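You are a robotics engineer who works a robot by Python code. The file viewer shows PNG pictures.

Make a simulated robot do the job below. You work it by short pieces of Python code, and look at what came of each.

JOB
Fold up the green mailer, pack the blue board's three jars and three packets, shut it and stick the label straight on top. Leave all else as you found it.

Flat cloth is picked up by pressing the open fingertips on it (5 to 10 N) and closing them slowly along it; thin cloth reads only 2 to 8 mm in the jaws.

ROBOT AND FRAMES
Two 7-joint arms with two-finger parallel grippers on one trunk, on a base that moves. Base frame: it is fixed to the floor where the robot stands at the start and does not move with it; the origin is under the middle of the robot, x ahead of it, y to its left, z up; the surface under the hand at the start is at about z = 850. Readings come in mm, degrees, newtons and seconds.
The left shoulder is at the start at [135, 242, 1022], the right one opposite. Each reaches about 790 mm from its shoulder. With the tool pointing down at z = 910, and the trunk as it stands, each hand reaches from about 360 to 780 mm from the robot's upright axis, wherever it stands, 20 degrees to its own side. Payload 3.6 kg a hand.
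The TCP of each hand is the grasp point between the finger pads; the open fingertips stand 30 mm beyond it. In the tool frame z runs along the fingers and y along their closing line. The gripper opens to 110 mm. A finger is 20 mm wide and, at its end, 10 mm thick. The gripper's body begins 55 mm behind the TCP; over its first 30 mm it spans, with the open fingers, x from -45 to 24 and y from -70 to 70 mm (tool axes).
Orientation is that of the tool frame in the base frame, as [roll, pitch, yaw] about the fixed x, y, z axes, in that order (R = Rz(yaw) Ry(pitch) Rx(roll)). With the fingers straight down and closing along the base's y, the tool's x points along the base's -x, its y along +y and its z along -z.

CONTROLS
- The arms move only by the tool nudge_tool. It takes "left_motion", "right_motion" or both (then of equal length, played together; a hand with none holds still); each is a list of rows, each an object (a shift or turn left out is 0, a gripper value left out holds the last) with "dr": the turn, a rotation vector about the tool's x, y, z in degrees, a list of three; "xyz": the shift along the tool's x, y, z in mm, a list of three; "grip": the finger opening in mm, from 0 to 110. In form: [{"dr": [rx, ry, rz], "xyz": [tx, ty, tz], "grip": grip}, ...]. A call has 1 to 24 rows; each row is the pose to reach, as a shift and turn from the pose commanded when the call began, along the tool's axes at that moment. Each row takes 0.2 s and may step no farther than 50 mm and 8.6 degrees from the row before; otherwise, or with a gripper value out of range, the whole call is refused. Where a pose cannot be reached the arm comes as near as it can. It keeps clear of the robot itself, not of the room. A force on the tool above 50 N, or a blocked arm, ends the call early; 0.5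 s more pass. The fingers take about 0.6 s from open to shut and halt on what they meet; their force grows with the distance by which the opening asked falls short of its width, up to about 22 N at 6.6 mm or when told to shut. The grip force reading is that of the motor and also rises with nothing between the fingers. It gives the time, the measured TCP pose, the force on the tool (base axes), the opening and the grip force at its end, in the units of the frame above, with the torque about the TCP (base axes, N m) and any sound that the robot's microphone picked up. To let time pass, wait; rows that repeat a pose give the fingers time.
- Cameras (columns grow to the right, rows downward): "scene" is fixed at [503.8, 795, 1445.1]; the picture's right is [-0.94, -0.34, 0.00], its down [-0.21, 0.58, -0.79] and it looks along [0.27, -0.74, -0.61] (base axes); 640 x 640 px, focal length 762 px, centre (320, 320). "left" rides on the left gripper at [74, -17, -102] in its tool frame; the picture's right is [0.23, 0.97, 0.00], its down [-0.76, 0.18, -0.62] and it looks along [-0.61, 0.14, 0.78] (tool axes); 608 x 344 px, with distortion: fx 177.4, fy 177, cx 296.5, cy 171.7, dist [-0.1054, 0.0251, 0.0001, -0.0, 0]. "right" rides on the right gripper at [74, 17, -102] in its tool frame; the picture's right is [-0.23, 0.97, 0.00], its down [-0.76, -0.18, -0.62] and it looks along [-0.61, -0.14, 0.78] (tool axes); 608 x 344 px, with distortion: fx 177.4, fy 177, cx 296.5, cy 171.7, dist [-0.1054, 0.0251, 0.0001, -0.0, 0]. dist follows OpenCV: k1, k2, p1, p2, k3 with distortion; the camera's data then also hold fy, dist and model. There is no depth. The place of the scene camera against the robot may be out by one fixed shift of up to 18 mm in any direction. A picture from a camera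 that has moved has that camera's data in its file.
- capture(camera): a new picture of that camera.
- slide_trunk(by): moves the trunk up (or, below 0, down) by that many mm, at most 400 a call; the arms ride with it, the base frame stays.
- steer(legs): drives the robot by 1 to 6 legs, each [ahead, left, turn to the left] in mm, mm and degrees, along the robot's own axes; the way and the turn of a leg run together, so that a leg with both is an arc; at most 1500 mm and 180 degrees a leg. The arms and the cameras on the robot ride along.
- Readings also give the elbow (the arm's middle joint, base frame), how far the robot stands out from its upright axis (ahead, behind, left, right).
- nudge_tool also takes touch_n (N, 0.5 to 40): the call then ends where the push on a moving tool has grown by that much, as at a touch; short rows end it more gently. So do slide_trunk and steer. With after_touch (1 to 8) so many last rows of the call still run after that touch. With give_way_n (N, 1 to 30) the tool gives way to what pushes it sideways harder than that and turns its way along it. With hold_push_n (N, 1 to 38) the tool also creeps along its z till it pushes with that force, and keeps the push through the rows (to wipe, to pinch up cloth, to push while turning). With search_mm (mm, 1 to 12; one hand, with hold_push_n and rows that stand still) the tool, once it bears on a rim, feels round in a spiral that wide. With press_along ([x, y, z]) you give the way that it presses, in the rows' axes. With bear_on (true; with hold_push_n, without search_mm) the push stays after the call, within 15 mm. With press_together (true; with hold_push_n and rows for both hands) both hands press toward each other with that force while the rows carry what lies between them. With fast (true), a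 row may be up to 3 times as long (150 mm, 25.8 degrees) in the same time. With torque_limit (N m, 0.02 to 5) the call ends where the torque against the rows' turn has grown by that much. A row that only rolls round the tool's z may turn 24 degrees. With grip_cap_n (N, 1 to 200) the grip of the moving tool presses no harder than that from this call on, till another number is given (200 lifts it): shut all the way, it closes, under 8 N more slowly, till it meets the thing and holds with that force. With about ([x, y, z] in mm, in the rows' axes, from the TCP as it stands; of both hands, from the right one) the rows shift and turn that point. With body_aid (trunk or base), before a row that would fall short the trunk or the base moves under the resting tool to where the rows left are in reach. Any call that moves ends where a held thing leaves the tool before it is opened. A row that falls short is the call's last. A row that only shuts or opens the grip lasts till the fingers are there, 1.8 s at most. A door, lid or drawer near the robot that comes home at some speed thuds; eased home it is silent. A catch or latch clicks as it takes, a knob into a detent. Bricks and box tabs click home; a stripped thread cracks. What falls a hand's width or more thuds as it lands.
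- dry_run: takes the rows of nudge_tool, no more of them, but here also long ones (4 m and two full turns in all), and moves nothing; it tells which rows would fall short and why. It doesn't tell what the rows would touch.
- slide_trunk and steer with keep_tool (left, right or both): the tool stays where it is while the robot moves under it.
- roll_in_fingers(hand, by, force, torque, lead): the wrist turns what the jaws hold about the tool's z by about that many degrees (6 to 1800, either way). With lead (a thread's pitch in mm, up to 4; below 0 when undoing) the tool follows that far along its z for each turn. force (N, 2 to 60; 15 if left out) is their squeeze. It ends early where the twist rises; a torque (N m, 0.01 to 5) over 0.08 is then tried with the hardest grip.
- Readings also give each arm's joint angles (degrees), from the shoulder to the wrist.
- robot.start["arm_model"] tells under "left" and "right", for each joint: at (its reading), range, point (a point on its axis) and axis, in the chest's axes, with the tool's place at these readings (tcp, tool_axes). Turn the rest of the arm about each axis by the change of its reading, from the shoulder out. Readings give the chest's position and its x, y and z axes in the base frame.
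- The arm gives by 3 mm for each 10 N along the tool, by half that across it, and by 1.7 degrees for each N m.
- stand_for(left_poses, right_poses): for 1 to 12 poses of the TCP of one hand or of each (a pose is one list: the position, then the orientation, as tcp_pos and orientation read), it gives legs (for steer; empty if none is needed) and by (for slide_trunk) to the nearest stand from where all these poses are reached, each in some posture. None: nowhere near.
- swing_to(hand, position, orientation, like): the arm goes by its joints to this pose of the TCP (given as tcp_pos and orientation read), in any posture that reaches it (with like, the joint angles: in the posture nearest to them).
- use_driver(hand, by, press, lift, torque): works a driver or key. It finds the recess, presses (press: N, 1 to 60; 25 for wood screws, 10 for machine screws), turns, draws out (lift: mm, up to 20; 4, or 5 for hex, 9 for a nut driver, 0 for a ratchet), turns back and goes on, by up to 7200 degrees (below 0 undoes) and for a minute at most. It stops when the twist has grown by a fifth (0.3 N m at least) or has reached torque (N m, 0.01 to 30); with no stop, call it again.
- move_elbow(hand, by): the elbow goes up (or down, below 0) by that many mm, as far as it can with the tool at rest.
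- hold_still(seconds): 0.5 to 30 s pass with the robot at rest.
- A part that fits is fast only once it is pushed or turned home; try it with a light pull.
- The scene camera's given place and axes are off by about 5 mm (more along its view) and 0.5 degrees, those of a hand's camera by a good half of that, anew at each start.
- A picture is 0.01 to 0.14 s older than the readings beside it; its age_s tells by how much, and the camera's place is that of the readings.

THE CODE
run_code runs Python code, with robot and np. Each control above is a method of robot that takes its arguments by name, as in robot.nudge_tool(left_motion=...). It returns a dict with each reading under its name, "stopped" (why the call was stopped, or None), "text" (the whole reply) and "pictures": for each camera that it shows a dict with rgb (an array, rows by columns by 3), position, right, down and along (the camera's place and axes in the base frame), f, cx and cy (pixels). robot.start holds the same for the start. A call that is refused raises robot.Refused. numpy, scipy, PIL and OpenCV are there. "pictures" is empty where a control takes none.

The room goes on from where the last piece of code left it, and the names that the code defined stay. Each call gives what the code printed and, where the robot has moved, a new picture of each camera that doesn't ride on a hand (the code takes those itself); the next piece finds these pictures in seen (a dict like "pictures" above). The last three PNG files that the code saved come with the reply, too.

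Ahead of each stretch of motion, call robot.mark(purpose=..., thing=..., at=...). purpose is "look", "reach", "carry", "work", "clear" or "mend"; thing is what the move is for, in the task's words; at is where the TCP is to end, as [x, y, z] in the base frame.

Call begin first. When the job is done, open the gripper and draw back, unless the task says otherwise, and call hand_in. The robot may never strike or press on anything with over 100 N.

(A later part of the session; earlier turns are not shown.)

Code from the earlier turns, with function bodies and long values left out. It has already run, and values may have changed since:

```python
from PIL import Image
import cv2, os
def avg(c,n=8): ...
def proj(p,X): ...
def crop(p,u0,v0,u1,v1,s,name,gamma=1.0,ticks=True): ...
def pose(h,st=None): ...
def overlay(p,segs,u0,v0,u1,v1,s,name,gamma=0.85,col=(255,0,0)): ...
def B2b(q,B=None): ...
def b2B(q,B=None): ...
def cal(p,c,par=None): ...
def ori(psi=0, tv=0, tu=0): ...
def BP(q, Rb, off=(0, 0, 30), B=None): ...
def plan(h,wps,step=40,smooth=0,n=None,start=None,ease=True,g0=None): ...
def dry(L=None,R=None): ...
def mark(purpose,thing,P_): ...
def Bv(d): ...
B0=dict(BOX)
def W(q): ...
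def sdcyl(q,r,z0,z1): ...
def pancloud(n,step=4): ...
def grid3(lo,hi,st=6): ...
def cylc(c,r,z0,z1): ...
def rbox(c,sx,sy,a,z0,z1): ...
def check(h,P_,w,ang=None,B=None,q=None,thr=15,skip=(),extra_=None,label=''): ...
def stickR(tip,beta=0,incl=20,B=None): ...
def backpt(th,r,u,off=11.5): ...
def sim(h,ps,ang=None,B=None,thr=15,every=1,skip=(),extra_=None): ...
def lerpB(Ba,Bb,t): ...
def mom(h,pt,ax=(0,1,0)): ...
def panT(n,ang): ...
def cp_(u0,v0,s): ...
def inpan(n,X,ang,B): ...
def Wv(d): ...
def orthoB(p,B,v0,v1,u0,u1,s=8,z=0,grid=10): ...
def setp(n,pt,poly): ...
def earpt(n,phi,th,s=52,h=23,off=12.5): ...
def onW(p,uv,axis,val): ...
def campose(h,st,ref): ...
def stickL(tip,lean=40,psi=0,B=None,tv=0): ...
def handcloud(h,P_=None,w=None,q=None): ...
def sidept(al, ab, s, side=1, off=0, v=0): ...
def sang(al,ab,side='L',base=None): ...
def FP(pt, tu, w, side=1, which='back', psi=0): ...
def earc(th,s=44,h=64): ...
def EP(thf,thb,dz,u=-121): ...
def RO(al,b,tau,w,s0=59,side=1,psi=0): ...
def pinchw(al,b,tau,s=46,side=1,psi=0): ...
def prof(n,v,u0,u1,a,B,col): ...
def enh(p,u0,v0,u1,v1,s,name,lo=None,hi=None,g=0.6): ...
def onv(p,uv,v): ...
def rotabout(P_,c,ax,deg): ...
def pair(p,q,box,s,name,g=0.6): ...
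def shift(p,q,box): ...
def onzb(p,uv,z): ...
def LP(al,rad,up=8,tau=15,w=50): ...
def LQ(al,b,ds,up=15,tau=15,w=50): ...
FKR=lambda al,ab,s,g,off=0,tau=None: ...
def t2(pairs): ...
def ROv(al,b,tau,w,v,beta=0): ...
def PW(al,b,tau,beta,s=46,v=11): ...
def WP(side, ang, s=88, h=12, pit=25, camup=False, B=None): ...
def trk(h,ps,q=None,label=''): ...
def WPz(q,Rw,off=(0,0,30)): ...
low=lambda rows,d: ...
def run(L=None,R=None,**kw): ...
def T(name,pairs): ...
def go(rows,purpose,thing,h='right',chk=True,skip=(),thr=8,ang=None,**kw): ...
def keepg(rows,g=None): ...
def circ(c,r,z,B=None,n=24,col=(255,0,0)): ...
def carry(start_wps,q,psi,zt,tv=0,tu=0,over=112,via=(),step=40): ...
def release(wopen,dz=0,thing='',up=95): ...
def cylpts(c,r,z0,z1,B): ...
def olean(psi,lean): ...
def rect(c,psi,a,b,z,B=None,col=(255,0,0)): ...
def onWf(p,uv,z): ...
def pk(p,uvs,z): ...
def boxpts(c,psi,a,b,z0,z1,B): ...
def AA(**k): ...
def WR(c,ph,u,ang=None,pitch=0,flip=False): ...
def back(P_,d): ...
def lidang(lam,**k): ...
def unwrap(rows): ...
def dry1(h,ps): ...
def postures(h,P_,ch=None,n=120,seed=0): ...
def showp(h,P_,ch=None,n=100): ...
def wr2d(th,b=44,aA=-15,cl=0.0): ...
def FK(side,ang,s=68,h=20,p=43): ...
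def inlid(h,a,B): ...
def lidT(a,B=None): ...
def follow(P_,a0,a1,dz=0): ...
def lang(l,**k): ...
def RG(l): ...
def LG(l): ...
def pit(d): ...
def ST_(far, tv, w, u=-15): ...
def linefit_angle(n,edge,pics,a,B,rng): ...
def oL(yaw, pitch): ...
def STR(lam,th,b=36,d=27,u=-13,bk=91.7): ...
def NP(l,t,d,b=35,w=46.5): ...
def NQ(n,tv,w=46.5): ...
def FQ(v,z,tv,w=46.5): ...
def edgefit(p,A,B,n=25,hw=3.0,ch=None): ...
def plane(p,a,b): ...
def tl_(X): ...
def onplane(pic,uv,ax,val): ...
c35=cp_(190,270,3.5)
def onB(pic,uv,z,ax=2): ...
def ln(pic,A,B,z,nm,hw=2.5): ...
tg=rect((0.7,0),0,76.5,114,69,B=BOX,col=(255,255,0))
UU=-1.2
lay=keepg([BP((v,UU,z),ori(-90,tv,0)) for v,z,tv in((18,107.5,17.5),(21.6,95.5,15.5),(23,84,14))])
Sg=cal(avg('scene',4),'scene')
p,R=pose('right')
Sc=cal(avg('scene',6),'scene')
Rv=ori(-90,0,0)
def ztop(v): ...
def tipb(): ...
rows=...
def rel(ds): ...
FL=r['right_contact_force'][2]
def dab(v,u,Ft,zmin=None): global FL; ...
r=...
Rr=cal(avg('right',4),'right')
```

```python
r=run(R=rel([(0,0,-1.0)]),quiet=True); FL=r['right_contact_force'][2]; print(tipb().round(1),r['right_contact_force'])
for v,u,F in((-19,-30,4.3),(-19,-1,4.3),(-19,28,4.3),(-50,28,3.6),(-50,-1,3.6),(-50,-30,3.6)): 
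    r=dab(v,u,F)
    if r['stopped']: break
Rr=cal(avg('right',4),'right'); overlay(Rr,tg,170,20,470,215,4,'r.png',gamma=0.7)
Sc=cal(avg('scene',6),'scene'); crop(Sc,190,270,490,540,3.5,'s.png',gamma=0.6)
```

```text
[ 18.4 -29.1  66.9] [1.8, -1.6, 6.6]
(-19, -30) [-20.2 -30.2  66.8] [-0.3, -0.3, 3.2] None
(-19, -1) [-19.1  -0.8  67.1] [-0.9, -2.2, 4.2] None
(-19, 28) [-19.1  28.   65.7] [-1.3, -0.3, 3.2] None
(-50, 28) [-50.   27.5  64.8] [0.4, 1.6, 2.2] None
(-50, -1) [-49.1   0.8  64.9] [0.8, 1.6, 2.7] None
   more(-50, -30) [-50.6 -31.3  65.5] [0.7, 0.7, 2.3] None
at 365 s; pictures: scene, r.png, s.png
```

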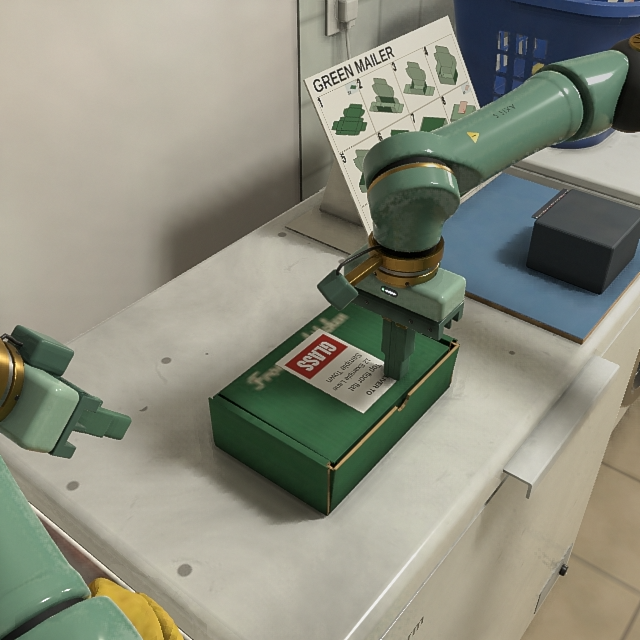

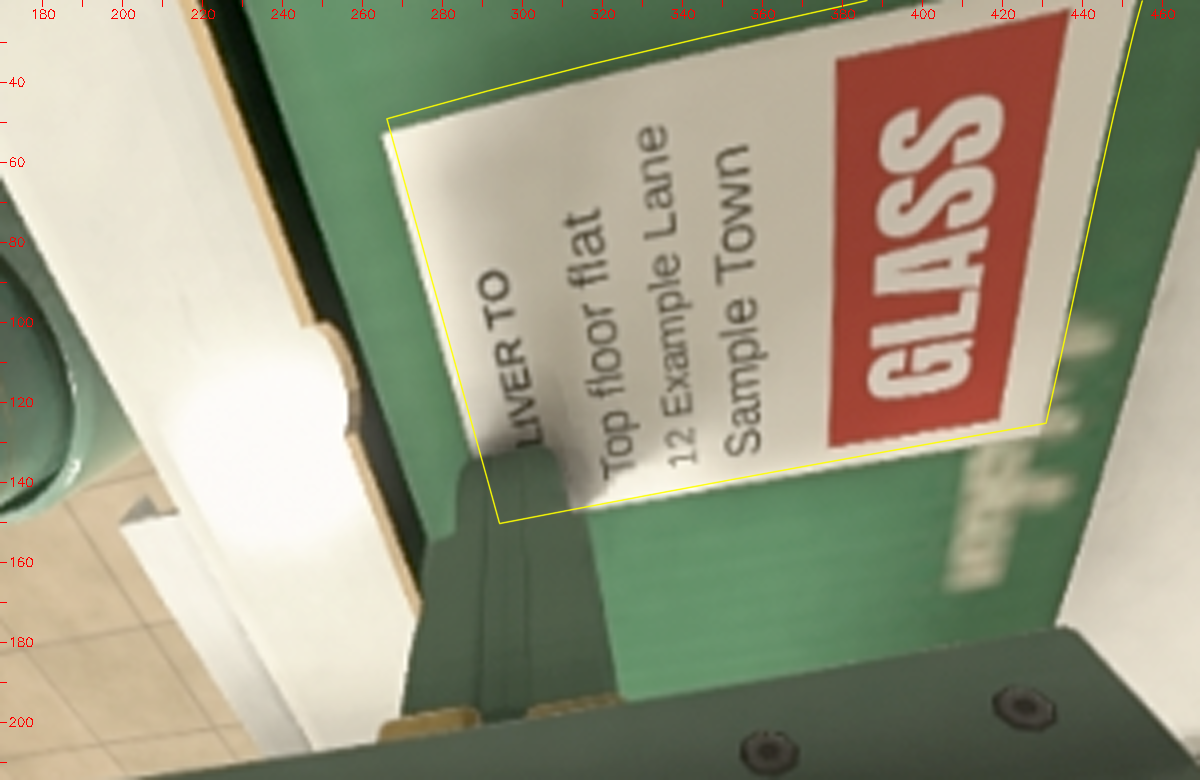

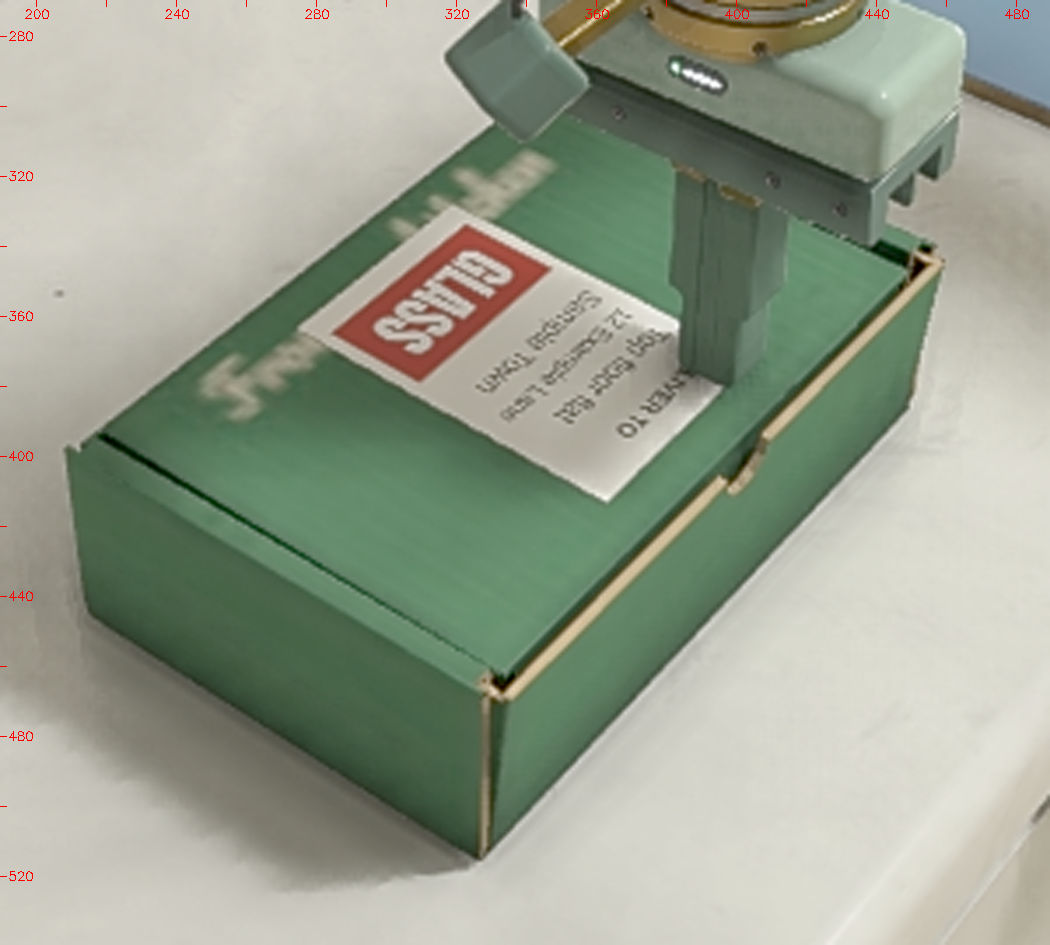

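```python
for i in range(3):
    r=run(R=rel([(0,0,-1.8)]),quiet=True); FL=r['right_contact_force'][2]; print(tipb().round(1),r['right_contact_force'])
    if FL>4.5: break
Sc=cal(avg('scene',6),'scene'); crop(Sc,190,270,490,540,3.5,'s.png',gamma=0.6)
```

```text
[-50.6 -31.4  65.5] [0.2, -0.1, 8.0]
at 366 s; pictures: scene, s.png
```

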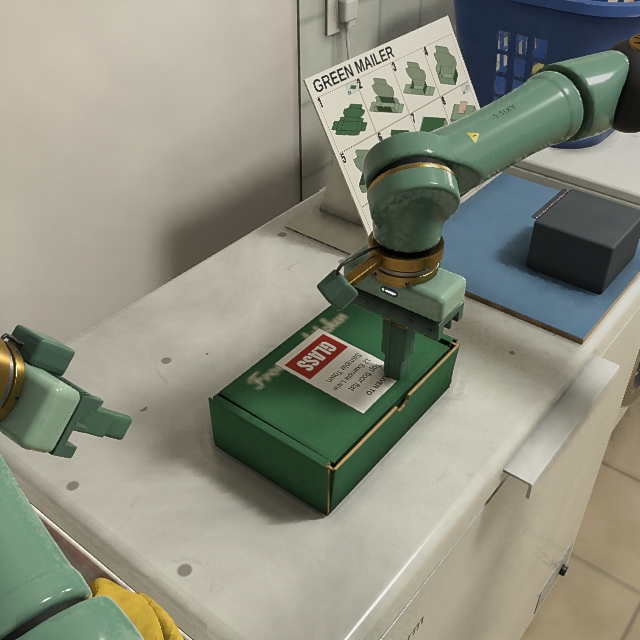

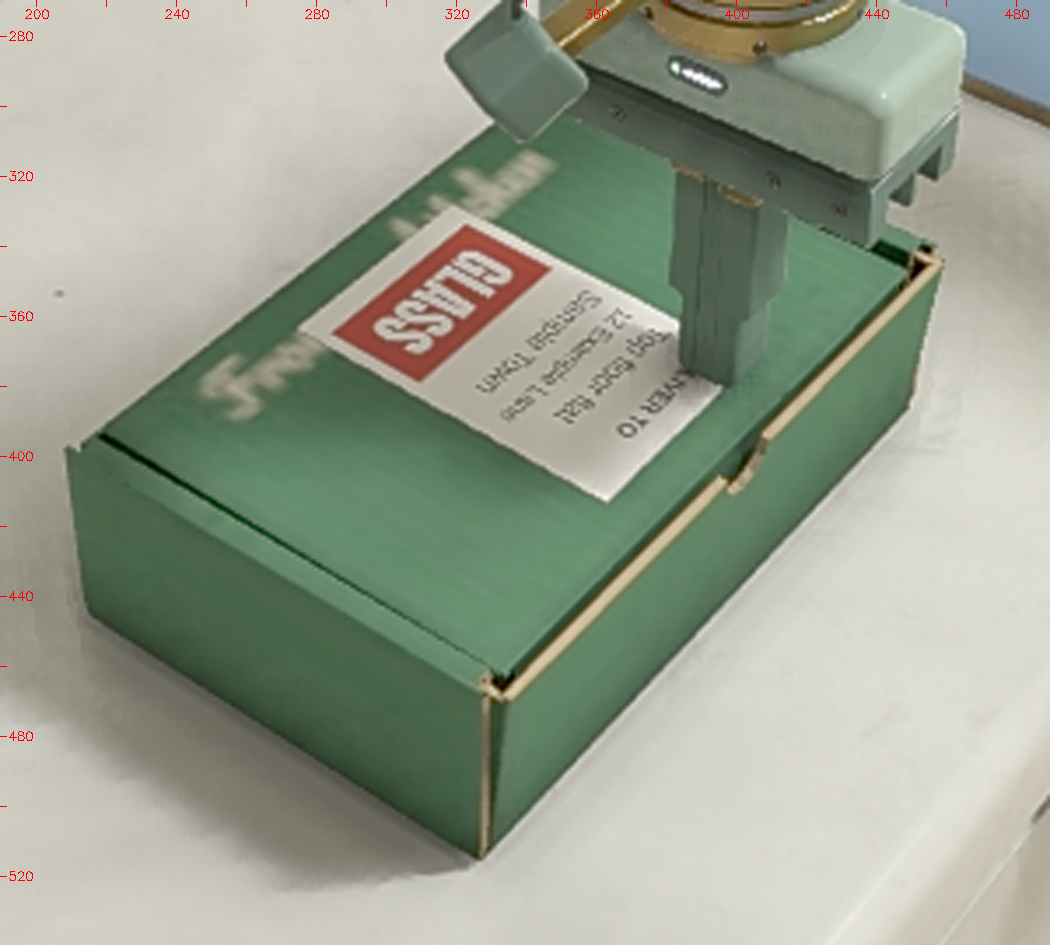

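```python
def dab(v,u,Ft):
    global FL
    t=tipb(); dv,du=v-t[0],u-t[1]; dz=dv*0.033+0.3*(FL-Ft); up=5+0.35*max(FL,0)
    mark('work','label',BP((v,u,t[2]+dz),Rv))
    r=run(R=rel([(0,0,up),(dv,du,up),(dv,du,dz+2.5),(dv,du,dz)]),quiet=True); FL=r['right_contact_force'][2]
    if FL<4.5:
        r=run(R=rel([(0,0,-max(0.8,0.33*(Ft-FL)))]),quiet=True); FL=r['right_contact_force'][2]; print('   more',end='')
    print((v,u),tipb().round(1),r['right_contact_force'],r['stopped']); return r
for v,u in((-50,-1),(-50,28),(-19,28),(-19,-1),(-19,-30)): 
    r=dab(v,u,8)
    if r['stopped']: break
```

```text
(-50, -1) [-50.4  -2.4  65.1] [0.8, -0.1, 8.2] None
(-50, 28) [-51.   31.4  64.8] [0.5, -1.0, 7.3] None
(-19, 28) [-19.3  25.5  65.6] [-2.5, -1.4, 8.7] None
(-19, -1) [-16.2  -0.6  66.5] [1.5, -1.0, 8.0] None
(-19, -30) [-19.9 -30.   65.9] [-2.1, -1.6, 8.4] None
at 371 s; pictures: scene
```

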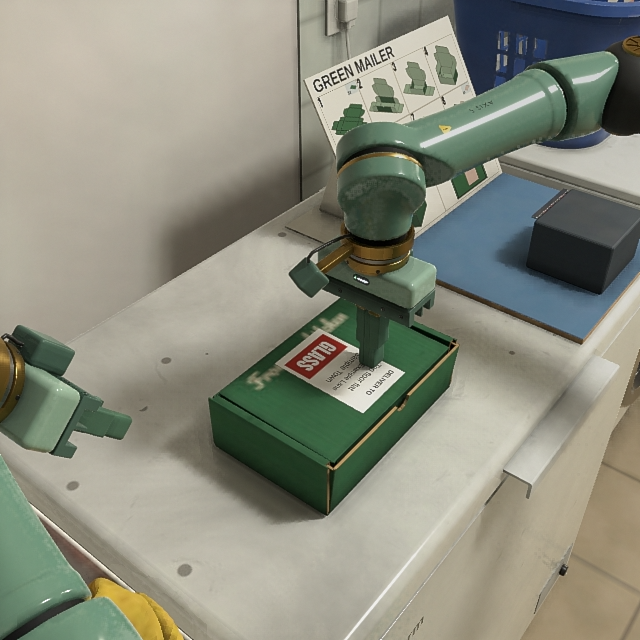

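```python
p,R=pose('right')
RR=plan('right',[(p+[0,0,30],R,10),BP((-30,-70,160),ori(-90,0,0))+(60,),BP((-55,-190,200),ori(-90,0,-6))+(90,)],step=42,smooth=10,g0=0)
RR=[(x[0],x[1],None if i<1 else 90) for i,x in enumerate(RR)]
pl,Rl=pose('left')
LL=[(x[0],x[1],90) for x in plan('left',[(pl+Bv([-15,10,45]),Rl)],n=len(RR))]
dry(L=LL,R=RR)
mark('clear','green mailer',RR[-1]); r=run(L=LL,R=RR)
Sc=cal(avg('scene',8),'scene'); Rr=cal(avg('right',6),'right'); Lc=cal(avg('left',6),'left')
crop(Sc,190,270,490,540,3.5,'s.png',gamma=0.65); crop(Rr,120,0,480,215,3,'r.png',gamma=0.7); crop(Lc,140,30,340,200,5,'l.png',gamma=0.7)
```

```text
DRY: every row is in reach
t 372.9
left  tip[ 55.4 245.7 181.2] z_ax[ 0.01 -0.64 -0.77] y_ax[ 1.    0.02 -0.  ] F[ 0.1  0.3 -0.2] T[ 0.01 -0.04  0.02] w=89.9 gf=0.2 q=[  83   42  -41   69  146 -127  -16]
right tip[ -54.1 -187.6  197.1] z_ax[-0.    0.1  -0.99] y_ax[1. 0. 0.] F[ 1.1 -0.4 -0.1] T[ 0.03 -0.    0.02] w=90.5 gf=0.0 q=[ 122   42  -94  102 -106  112  -66]
at 373 s; pictures: scene, s.png, r.png, l.png
```

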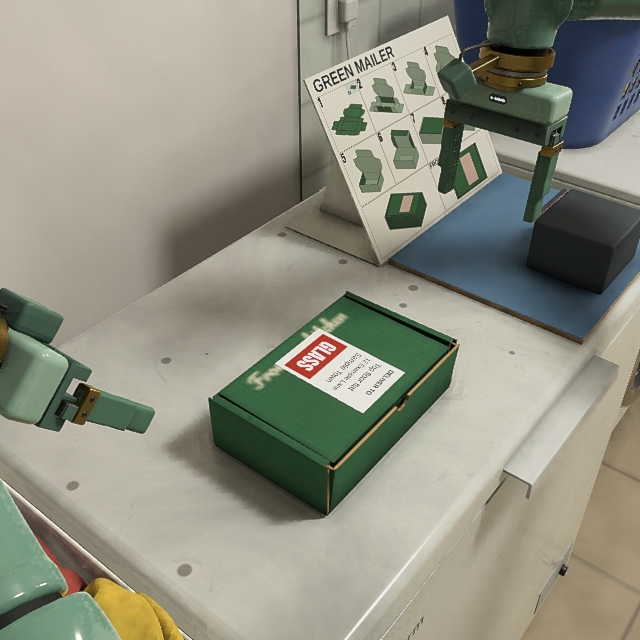

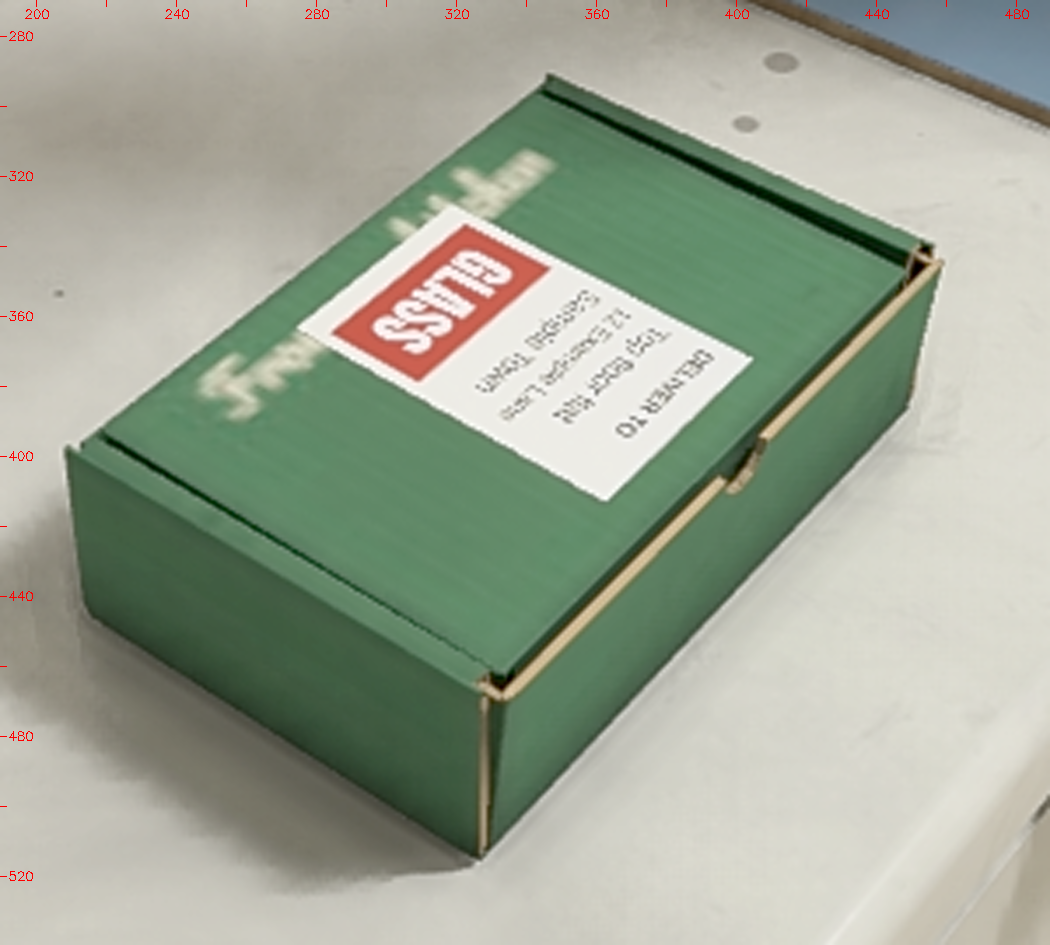

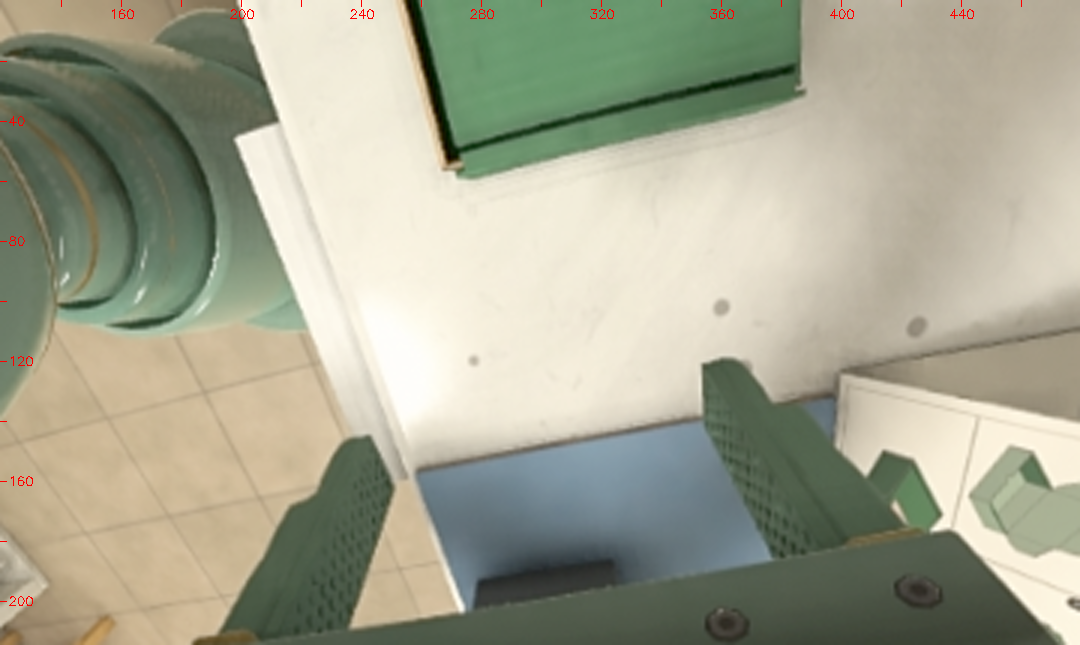

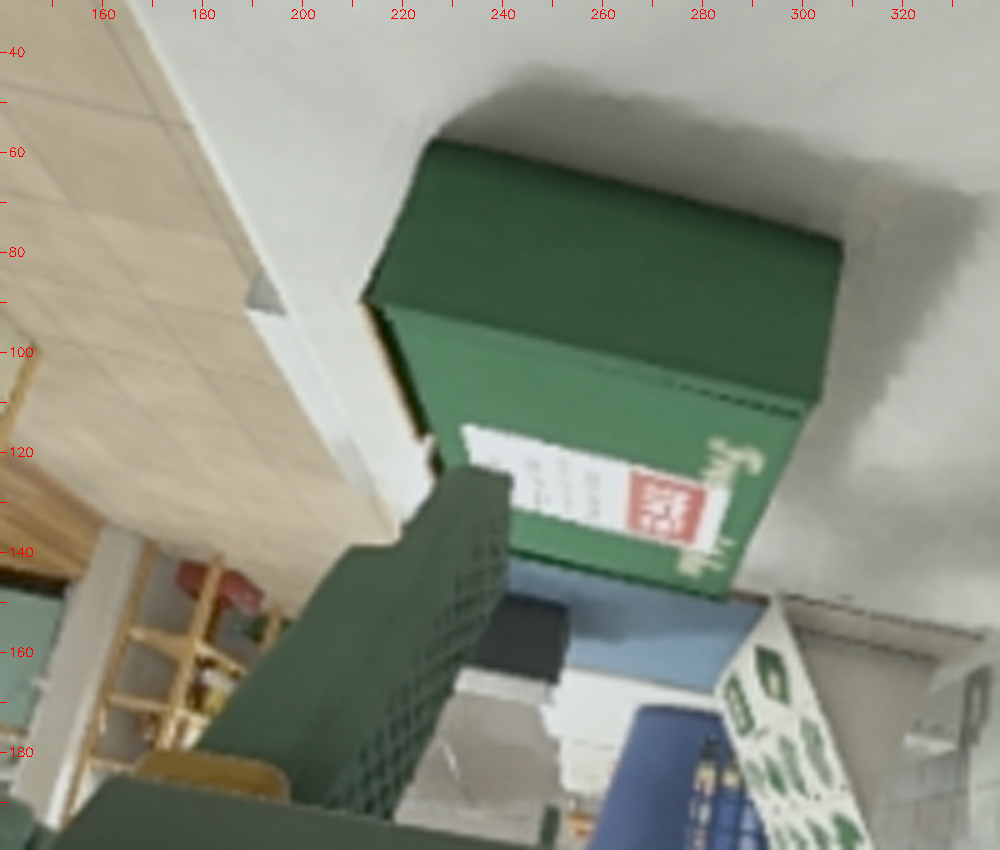

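```python
r=robot.hold_still(seconds=4); print([l for l in r['text'].split('\n') if 'heard' in l or 'stop' in l])
S2=cal(avg('scene',8),'scene')
def onlid(uv):
    z=68
    for _ in range(3): X=onB(S2,uv,z); z=69.9-(73.5-X[0])*0.035
    return X
def ln2(A,B,nm,f=onlid):
    P_=np.array([f(uv) for uv in edgefit(S2,A,B,hw=2.5)]); d=np.linalg.svd(P_[:,:2]-P_[:,:2].mean(0))[2][0]; print(nm,P_.mean(0).round(1),round((np.degrees(np.arctan2(d[1],d[0]))+45)%90-45,2))
ln2(c35(335,353),c35(595,493),'label left'); ln2(c35(500,233),c35(740,351),'label right'); ln2(c35(617,492),c35(745,366),'label front')
ln2(c35(115,422),c35(525,104),'hinge'); ln2(c35(100,621),c35(470,853),'box left base',lambda uv:onB(S2,uv,-2.3))
print('change while waiting',np.abs(S2['rgb'][280:520,200:470].astype(float)-Sc['rgb'][280:520,200:470]).mean().round(2))
Image.fromarray(np.concatenate([robot.start['pictures']['scene']['rgb'],S2['rgb']],1)).save('cmp.png')
```

```text
['stops so far: 1, the hardest at 63 N']
label left [-7.4 38.3 67.1] 0.17
label right [ -9.  -38.3  67. ] 0.72
label front [-57.8  -0.3  65.3] 0.09
hinge [72.1  7.2 69.8] 0.02
box left base [ -1.7 116.9  -2.3] -0.11
change while waiting 0.9
at 377 s; pictures: scene, cmp.png
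```

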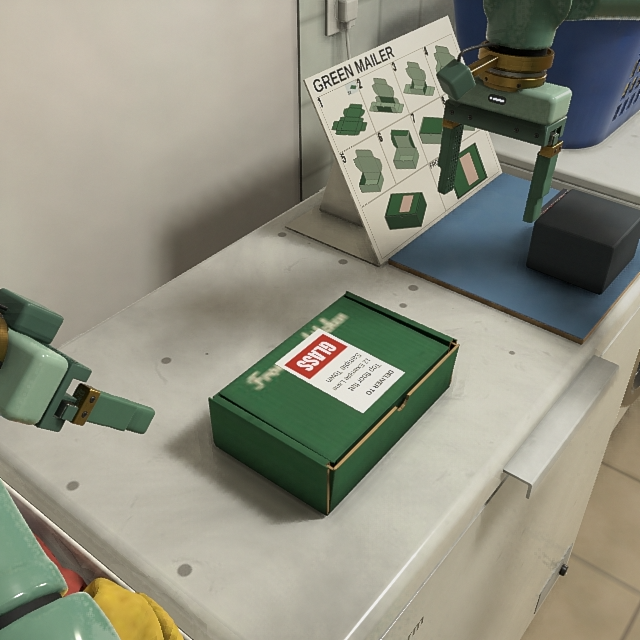

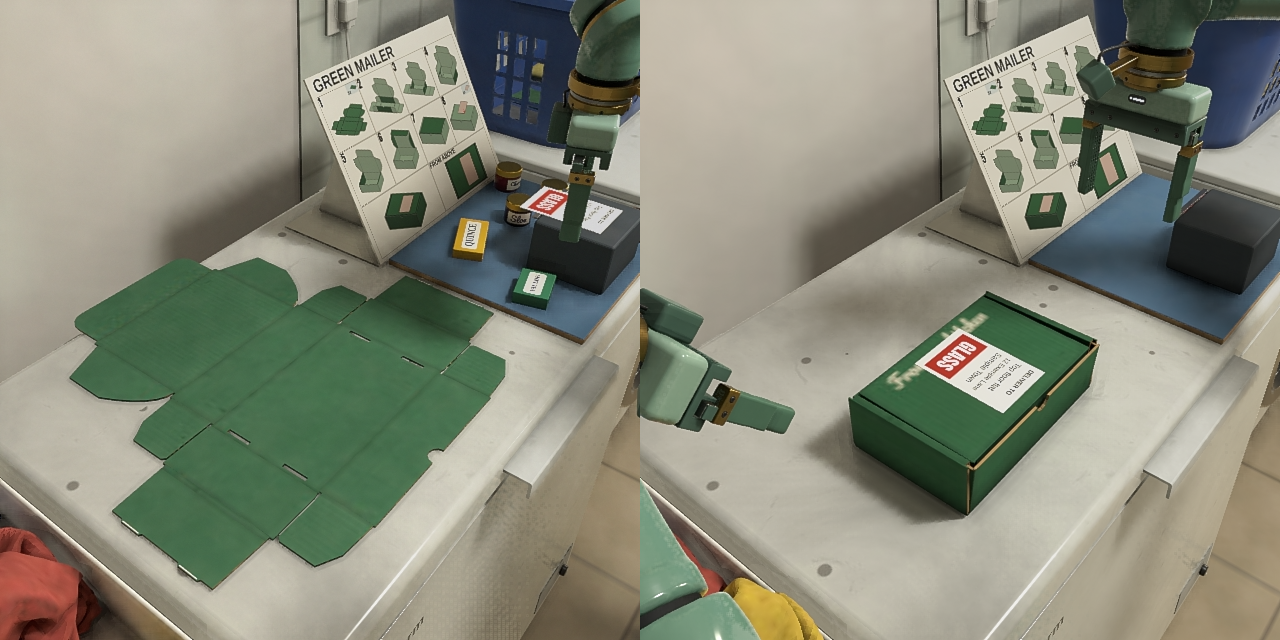

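```python
St=robot.start['pictures']['scene']
pair(St,S2,(0,470,260,640),3,'cmp.png',g=0.8)
pics=[(k,v) for k,v in globals().items() if isinstance(v,dict) and 'rgb' in v and v['rgb'].shape[:2]==(640,640)]
print([k for k,_ in pics])
th=[]
for k,v in pics:
    a=np.ascontiguousarray(v['rgb'][490:640,0:220]).copy(); cv2.putText(a,k,(120,20),0,0.6,(255,0,0),2); th.append(a)
while len(th)%6: th.append(np.zeros_like(th[0]))
Image.fromarray(np.concatenate([np.concatenate(th[i:i+6],1) for i in range(0,len(th),6)],0)).save('all.png')
```

```text
['S0', 'S1', 'S3', 'S5', 'S0c', 'S5c', 'S6', 'S6c', 'S7', 'S8', 'Sa', 'Sb', 'S', 'Sc', 'Sg', 'S2', 'St']
at 377 s; pictures: cmp.png, all.png
```

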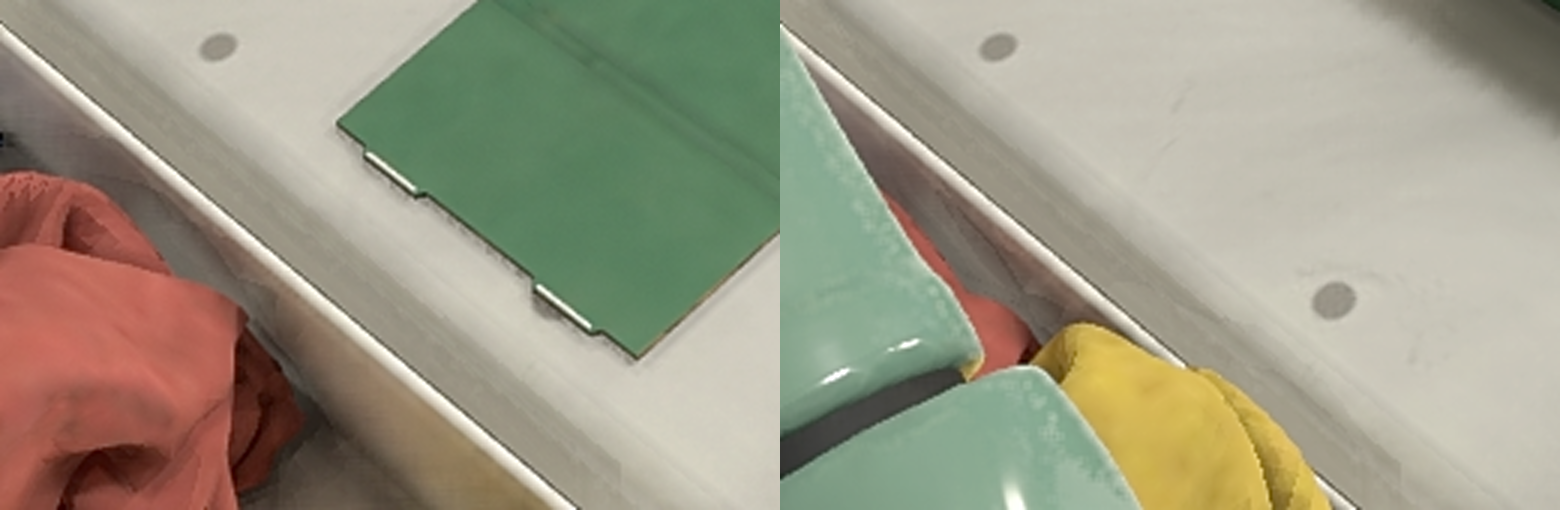

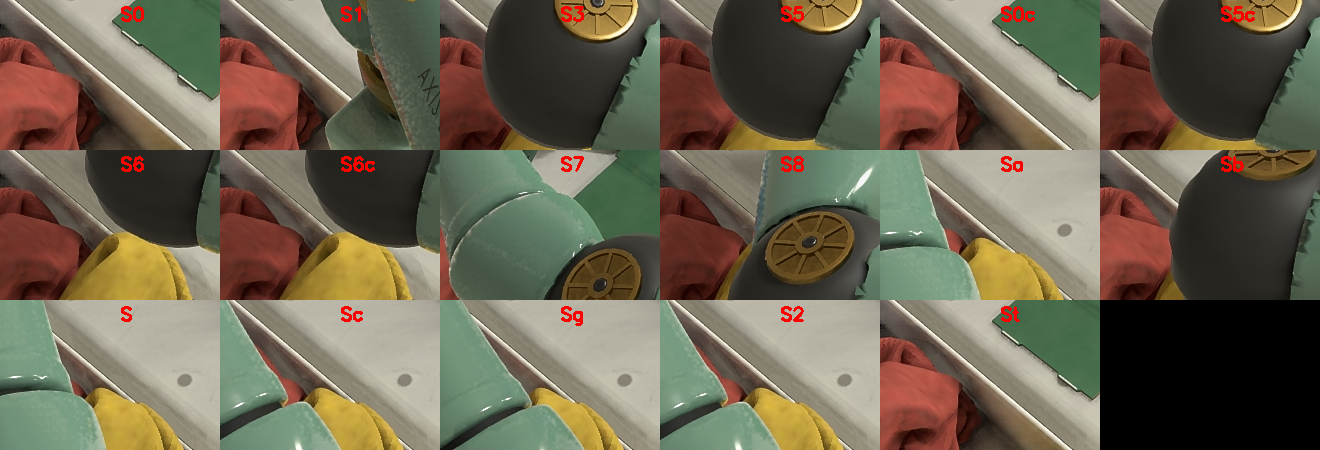

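```python
print(robot.start['pictures'].keys())
hp=[(k,v) for k,v in globals().items() if isinstance(v,dict) and 'rgb' in v and v['rgb'].shape[:2]==(344,608)]
print([k for k,_ in hp])
Y=B2b(onW(S2,(135,605),2,45),B0); print(W(Y))
th=[]
for k,v in [('start '+c,robot.start['pictures'][c]) for c in('left','right') if c in robot.start['pictures']]+hp:
    uv=proj(v,Y)
    if -30<uv[0]<640 and -30<uv[1]<370:
        a=np.ascontiguousarray(v['rgb']).copy(); cv2.circle(a,(int(uv[0]),int(uv[1])),6,(255,0,255),1); cv2.putText(a,k,(10,330),0,0.8,(255,0,0),2); th.append(a); print(k,uv.round())
th=th[:6]
while len(th)%2: th.append(np.zeros_like(th[0]))
Image.fromarray(np.concatenate([np.concatenate(th[i:i+2],1) for i in range(0,len(th),2)],0)).save('all.png')
```

```text
dict_keys(['scene', 'right', 'left'])
['R0', 'L0', 'R1', 'L1', 'L4', 'L5', 'R0c', 'R1c', 'L5c', 'R7', 'L7', 'L1c', 'Rk', 'La', 'Ra', 'Rr', 'Rq', 'Rs', 'Rc', 'Lc', 'Rg']
[-55. 324.  45.]
start left [330. 262.]
start right [618. 180.]
R0 [618. 180.]
L0 [330. 262.]
R1 [585.  64.]
L1 [263. 188.]
R0c [621. 180.]
R1c [589.  61.]
L7 [434. 146.]
L1c [262. 189.]
Rk [204.  39.]
La [473. 122.]
at 377 s; pictures: all.png
```

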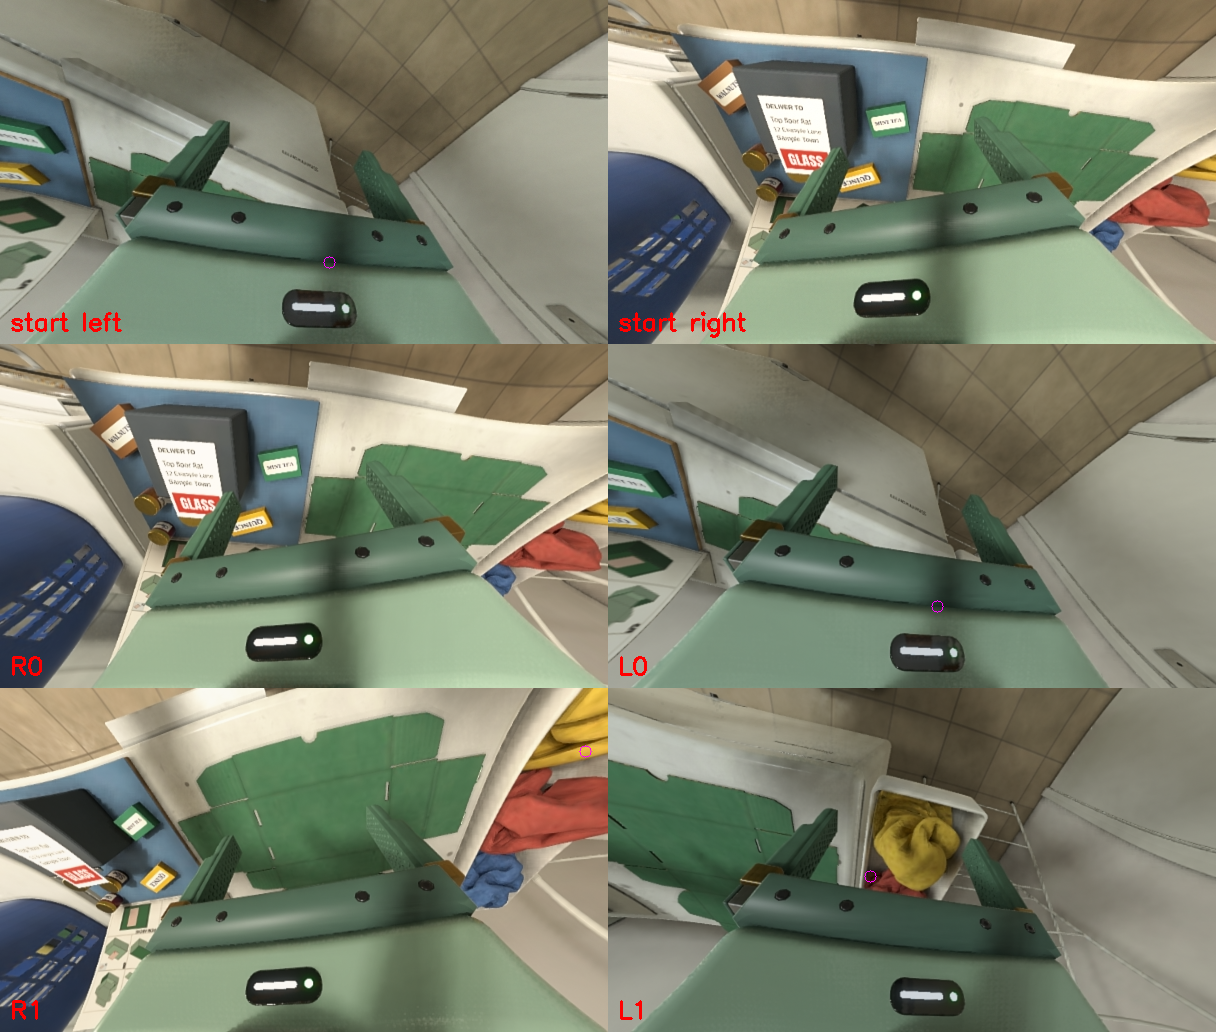

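Request:
hand_in()

```text
Handed in.
```

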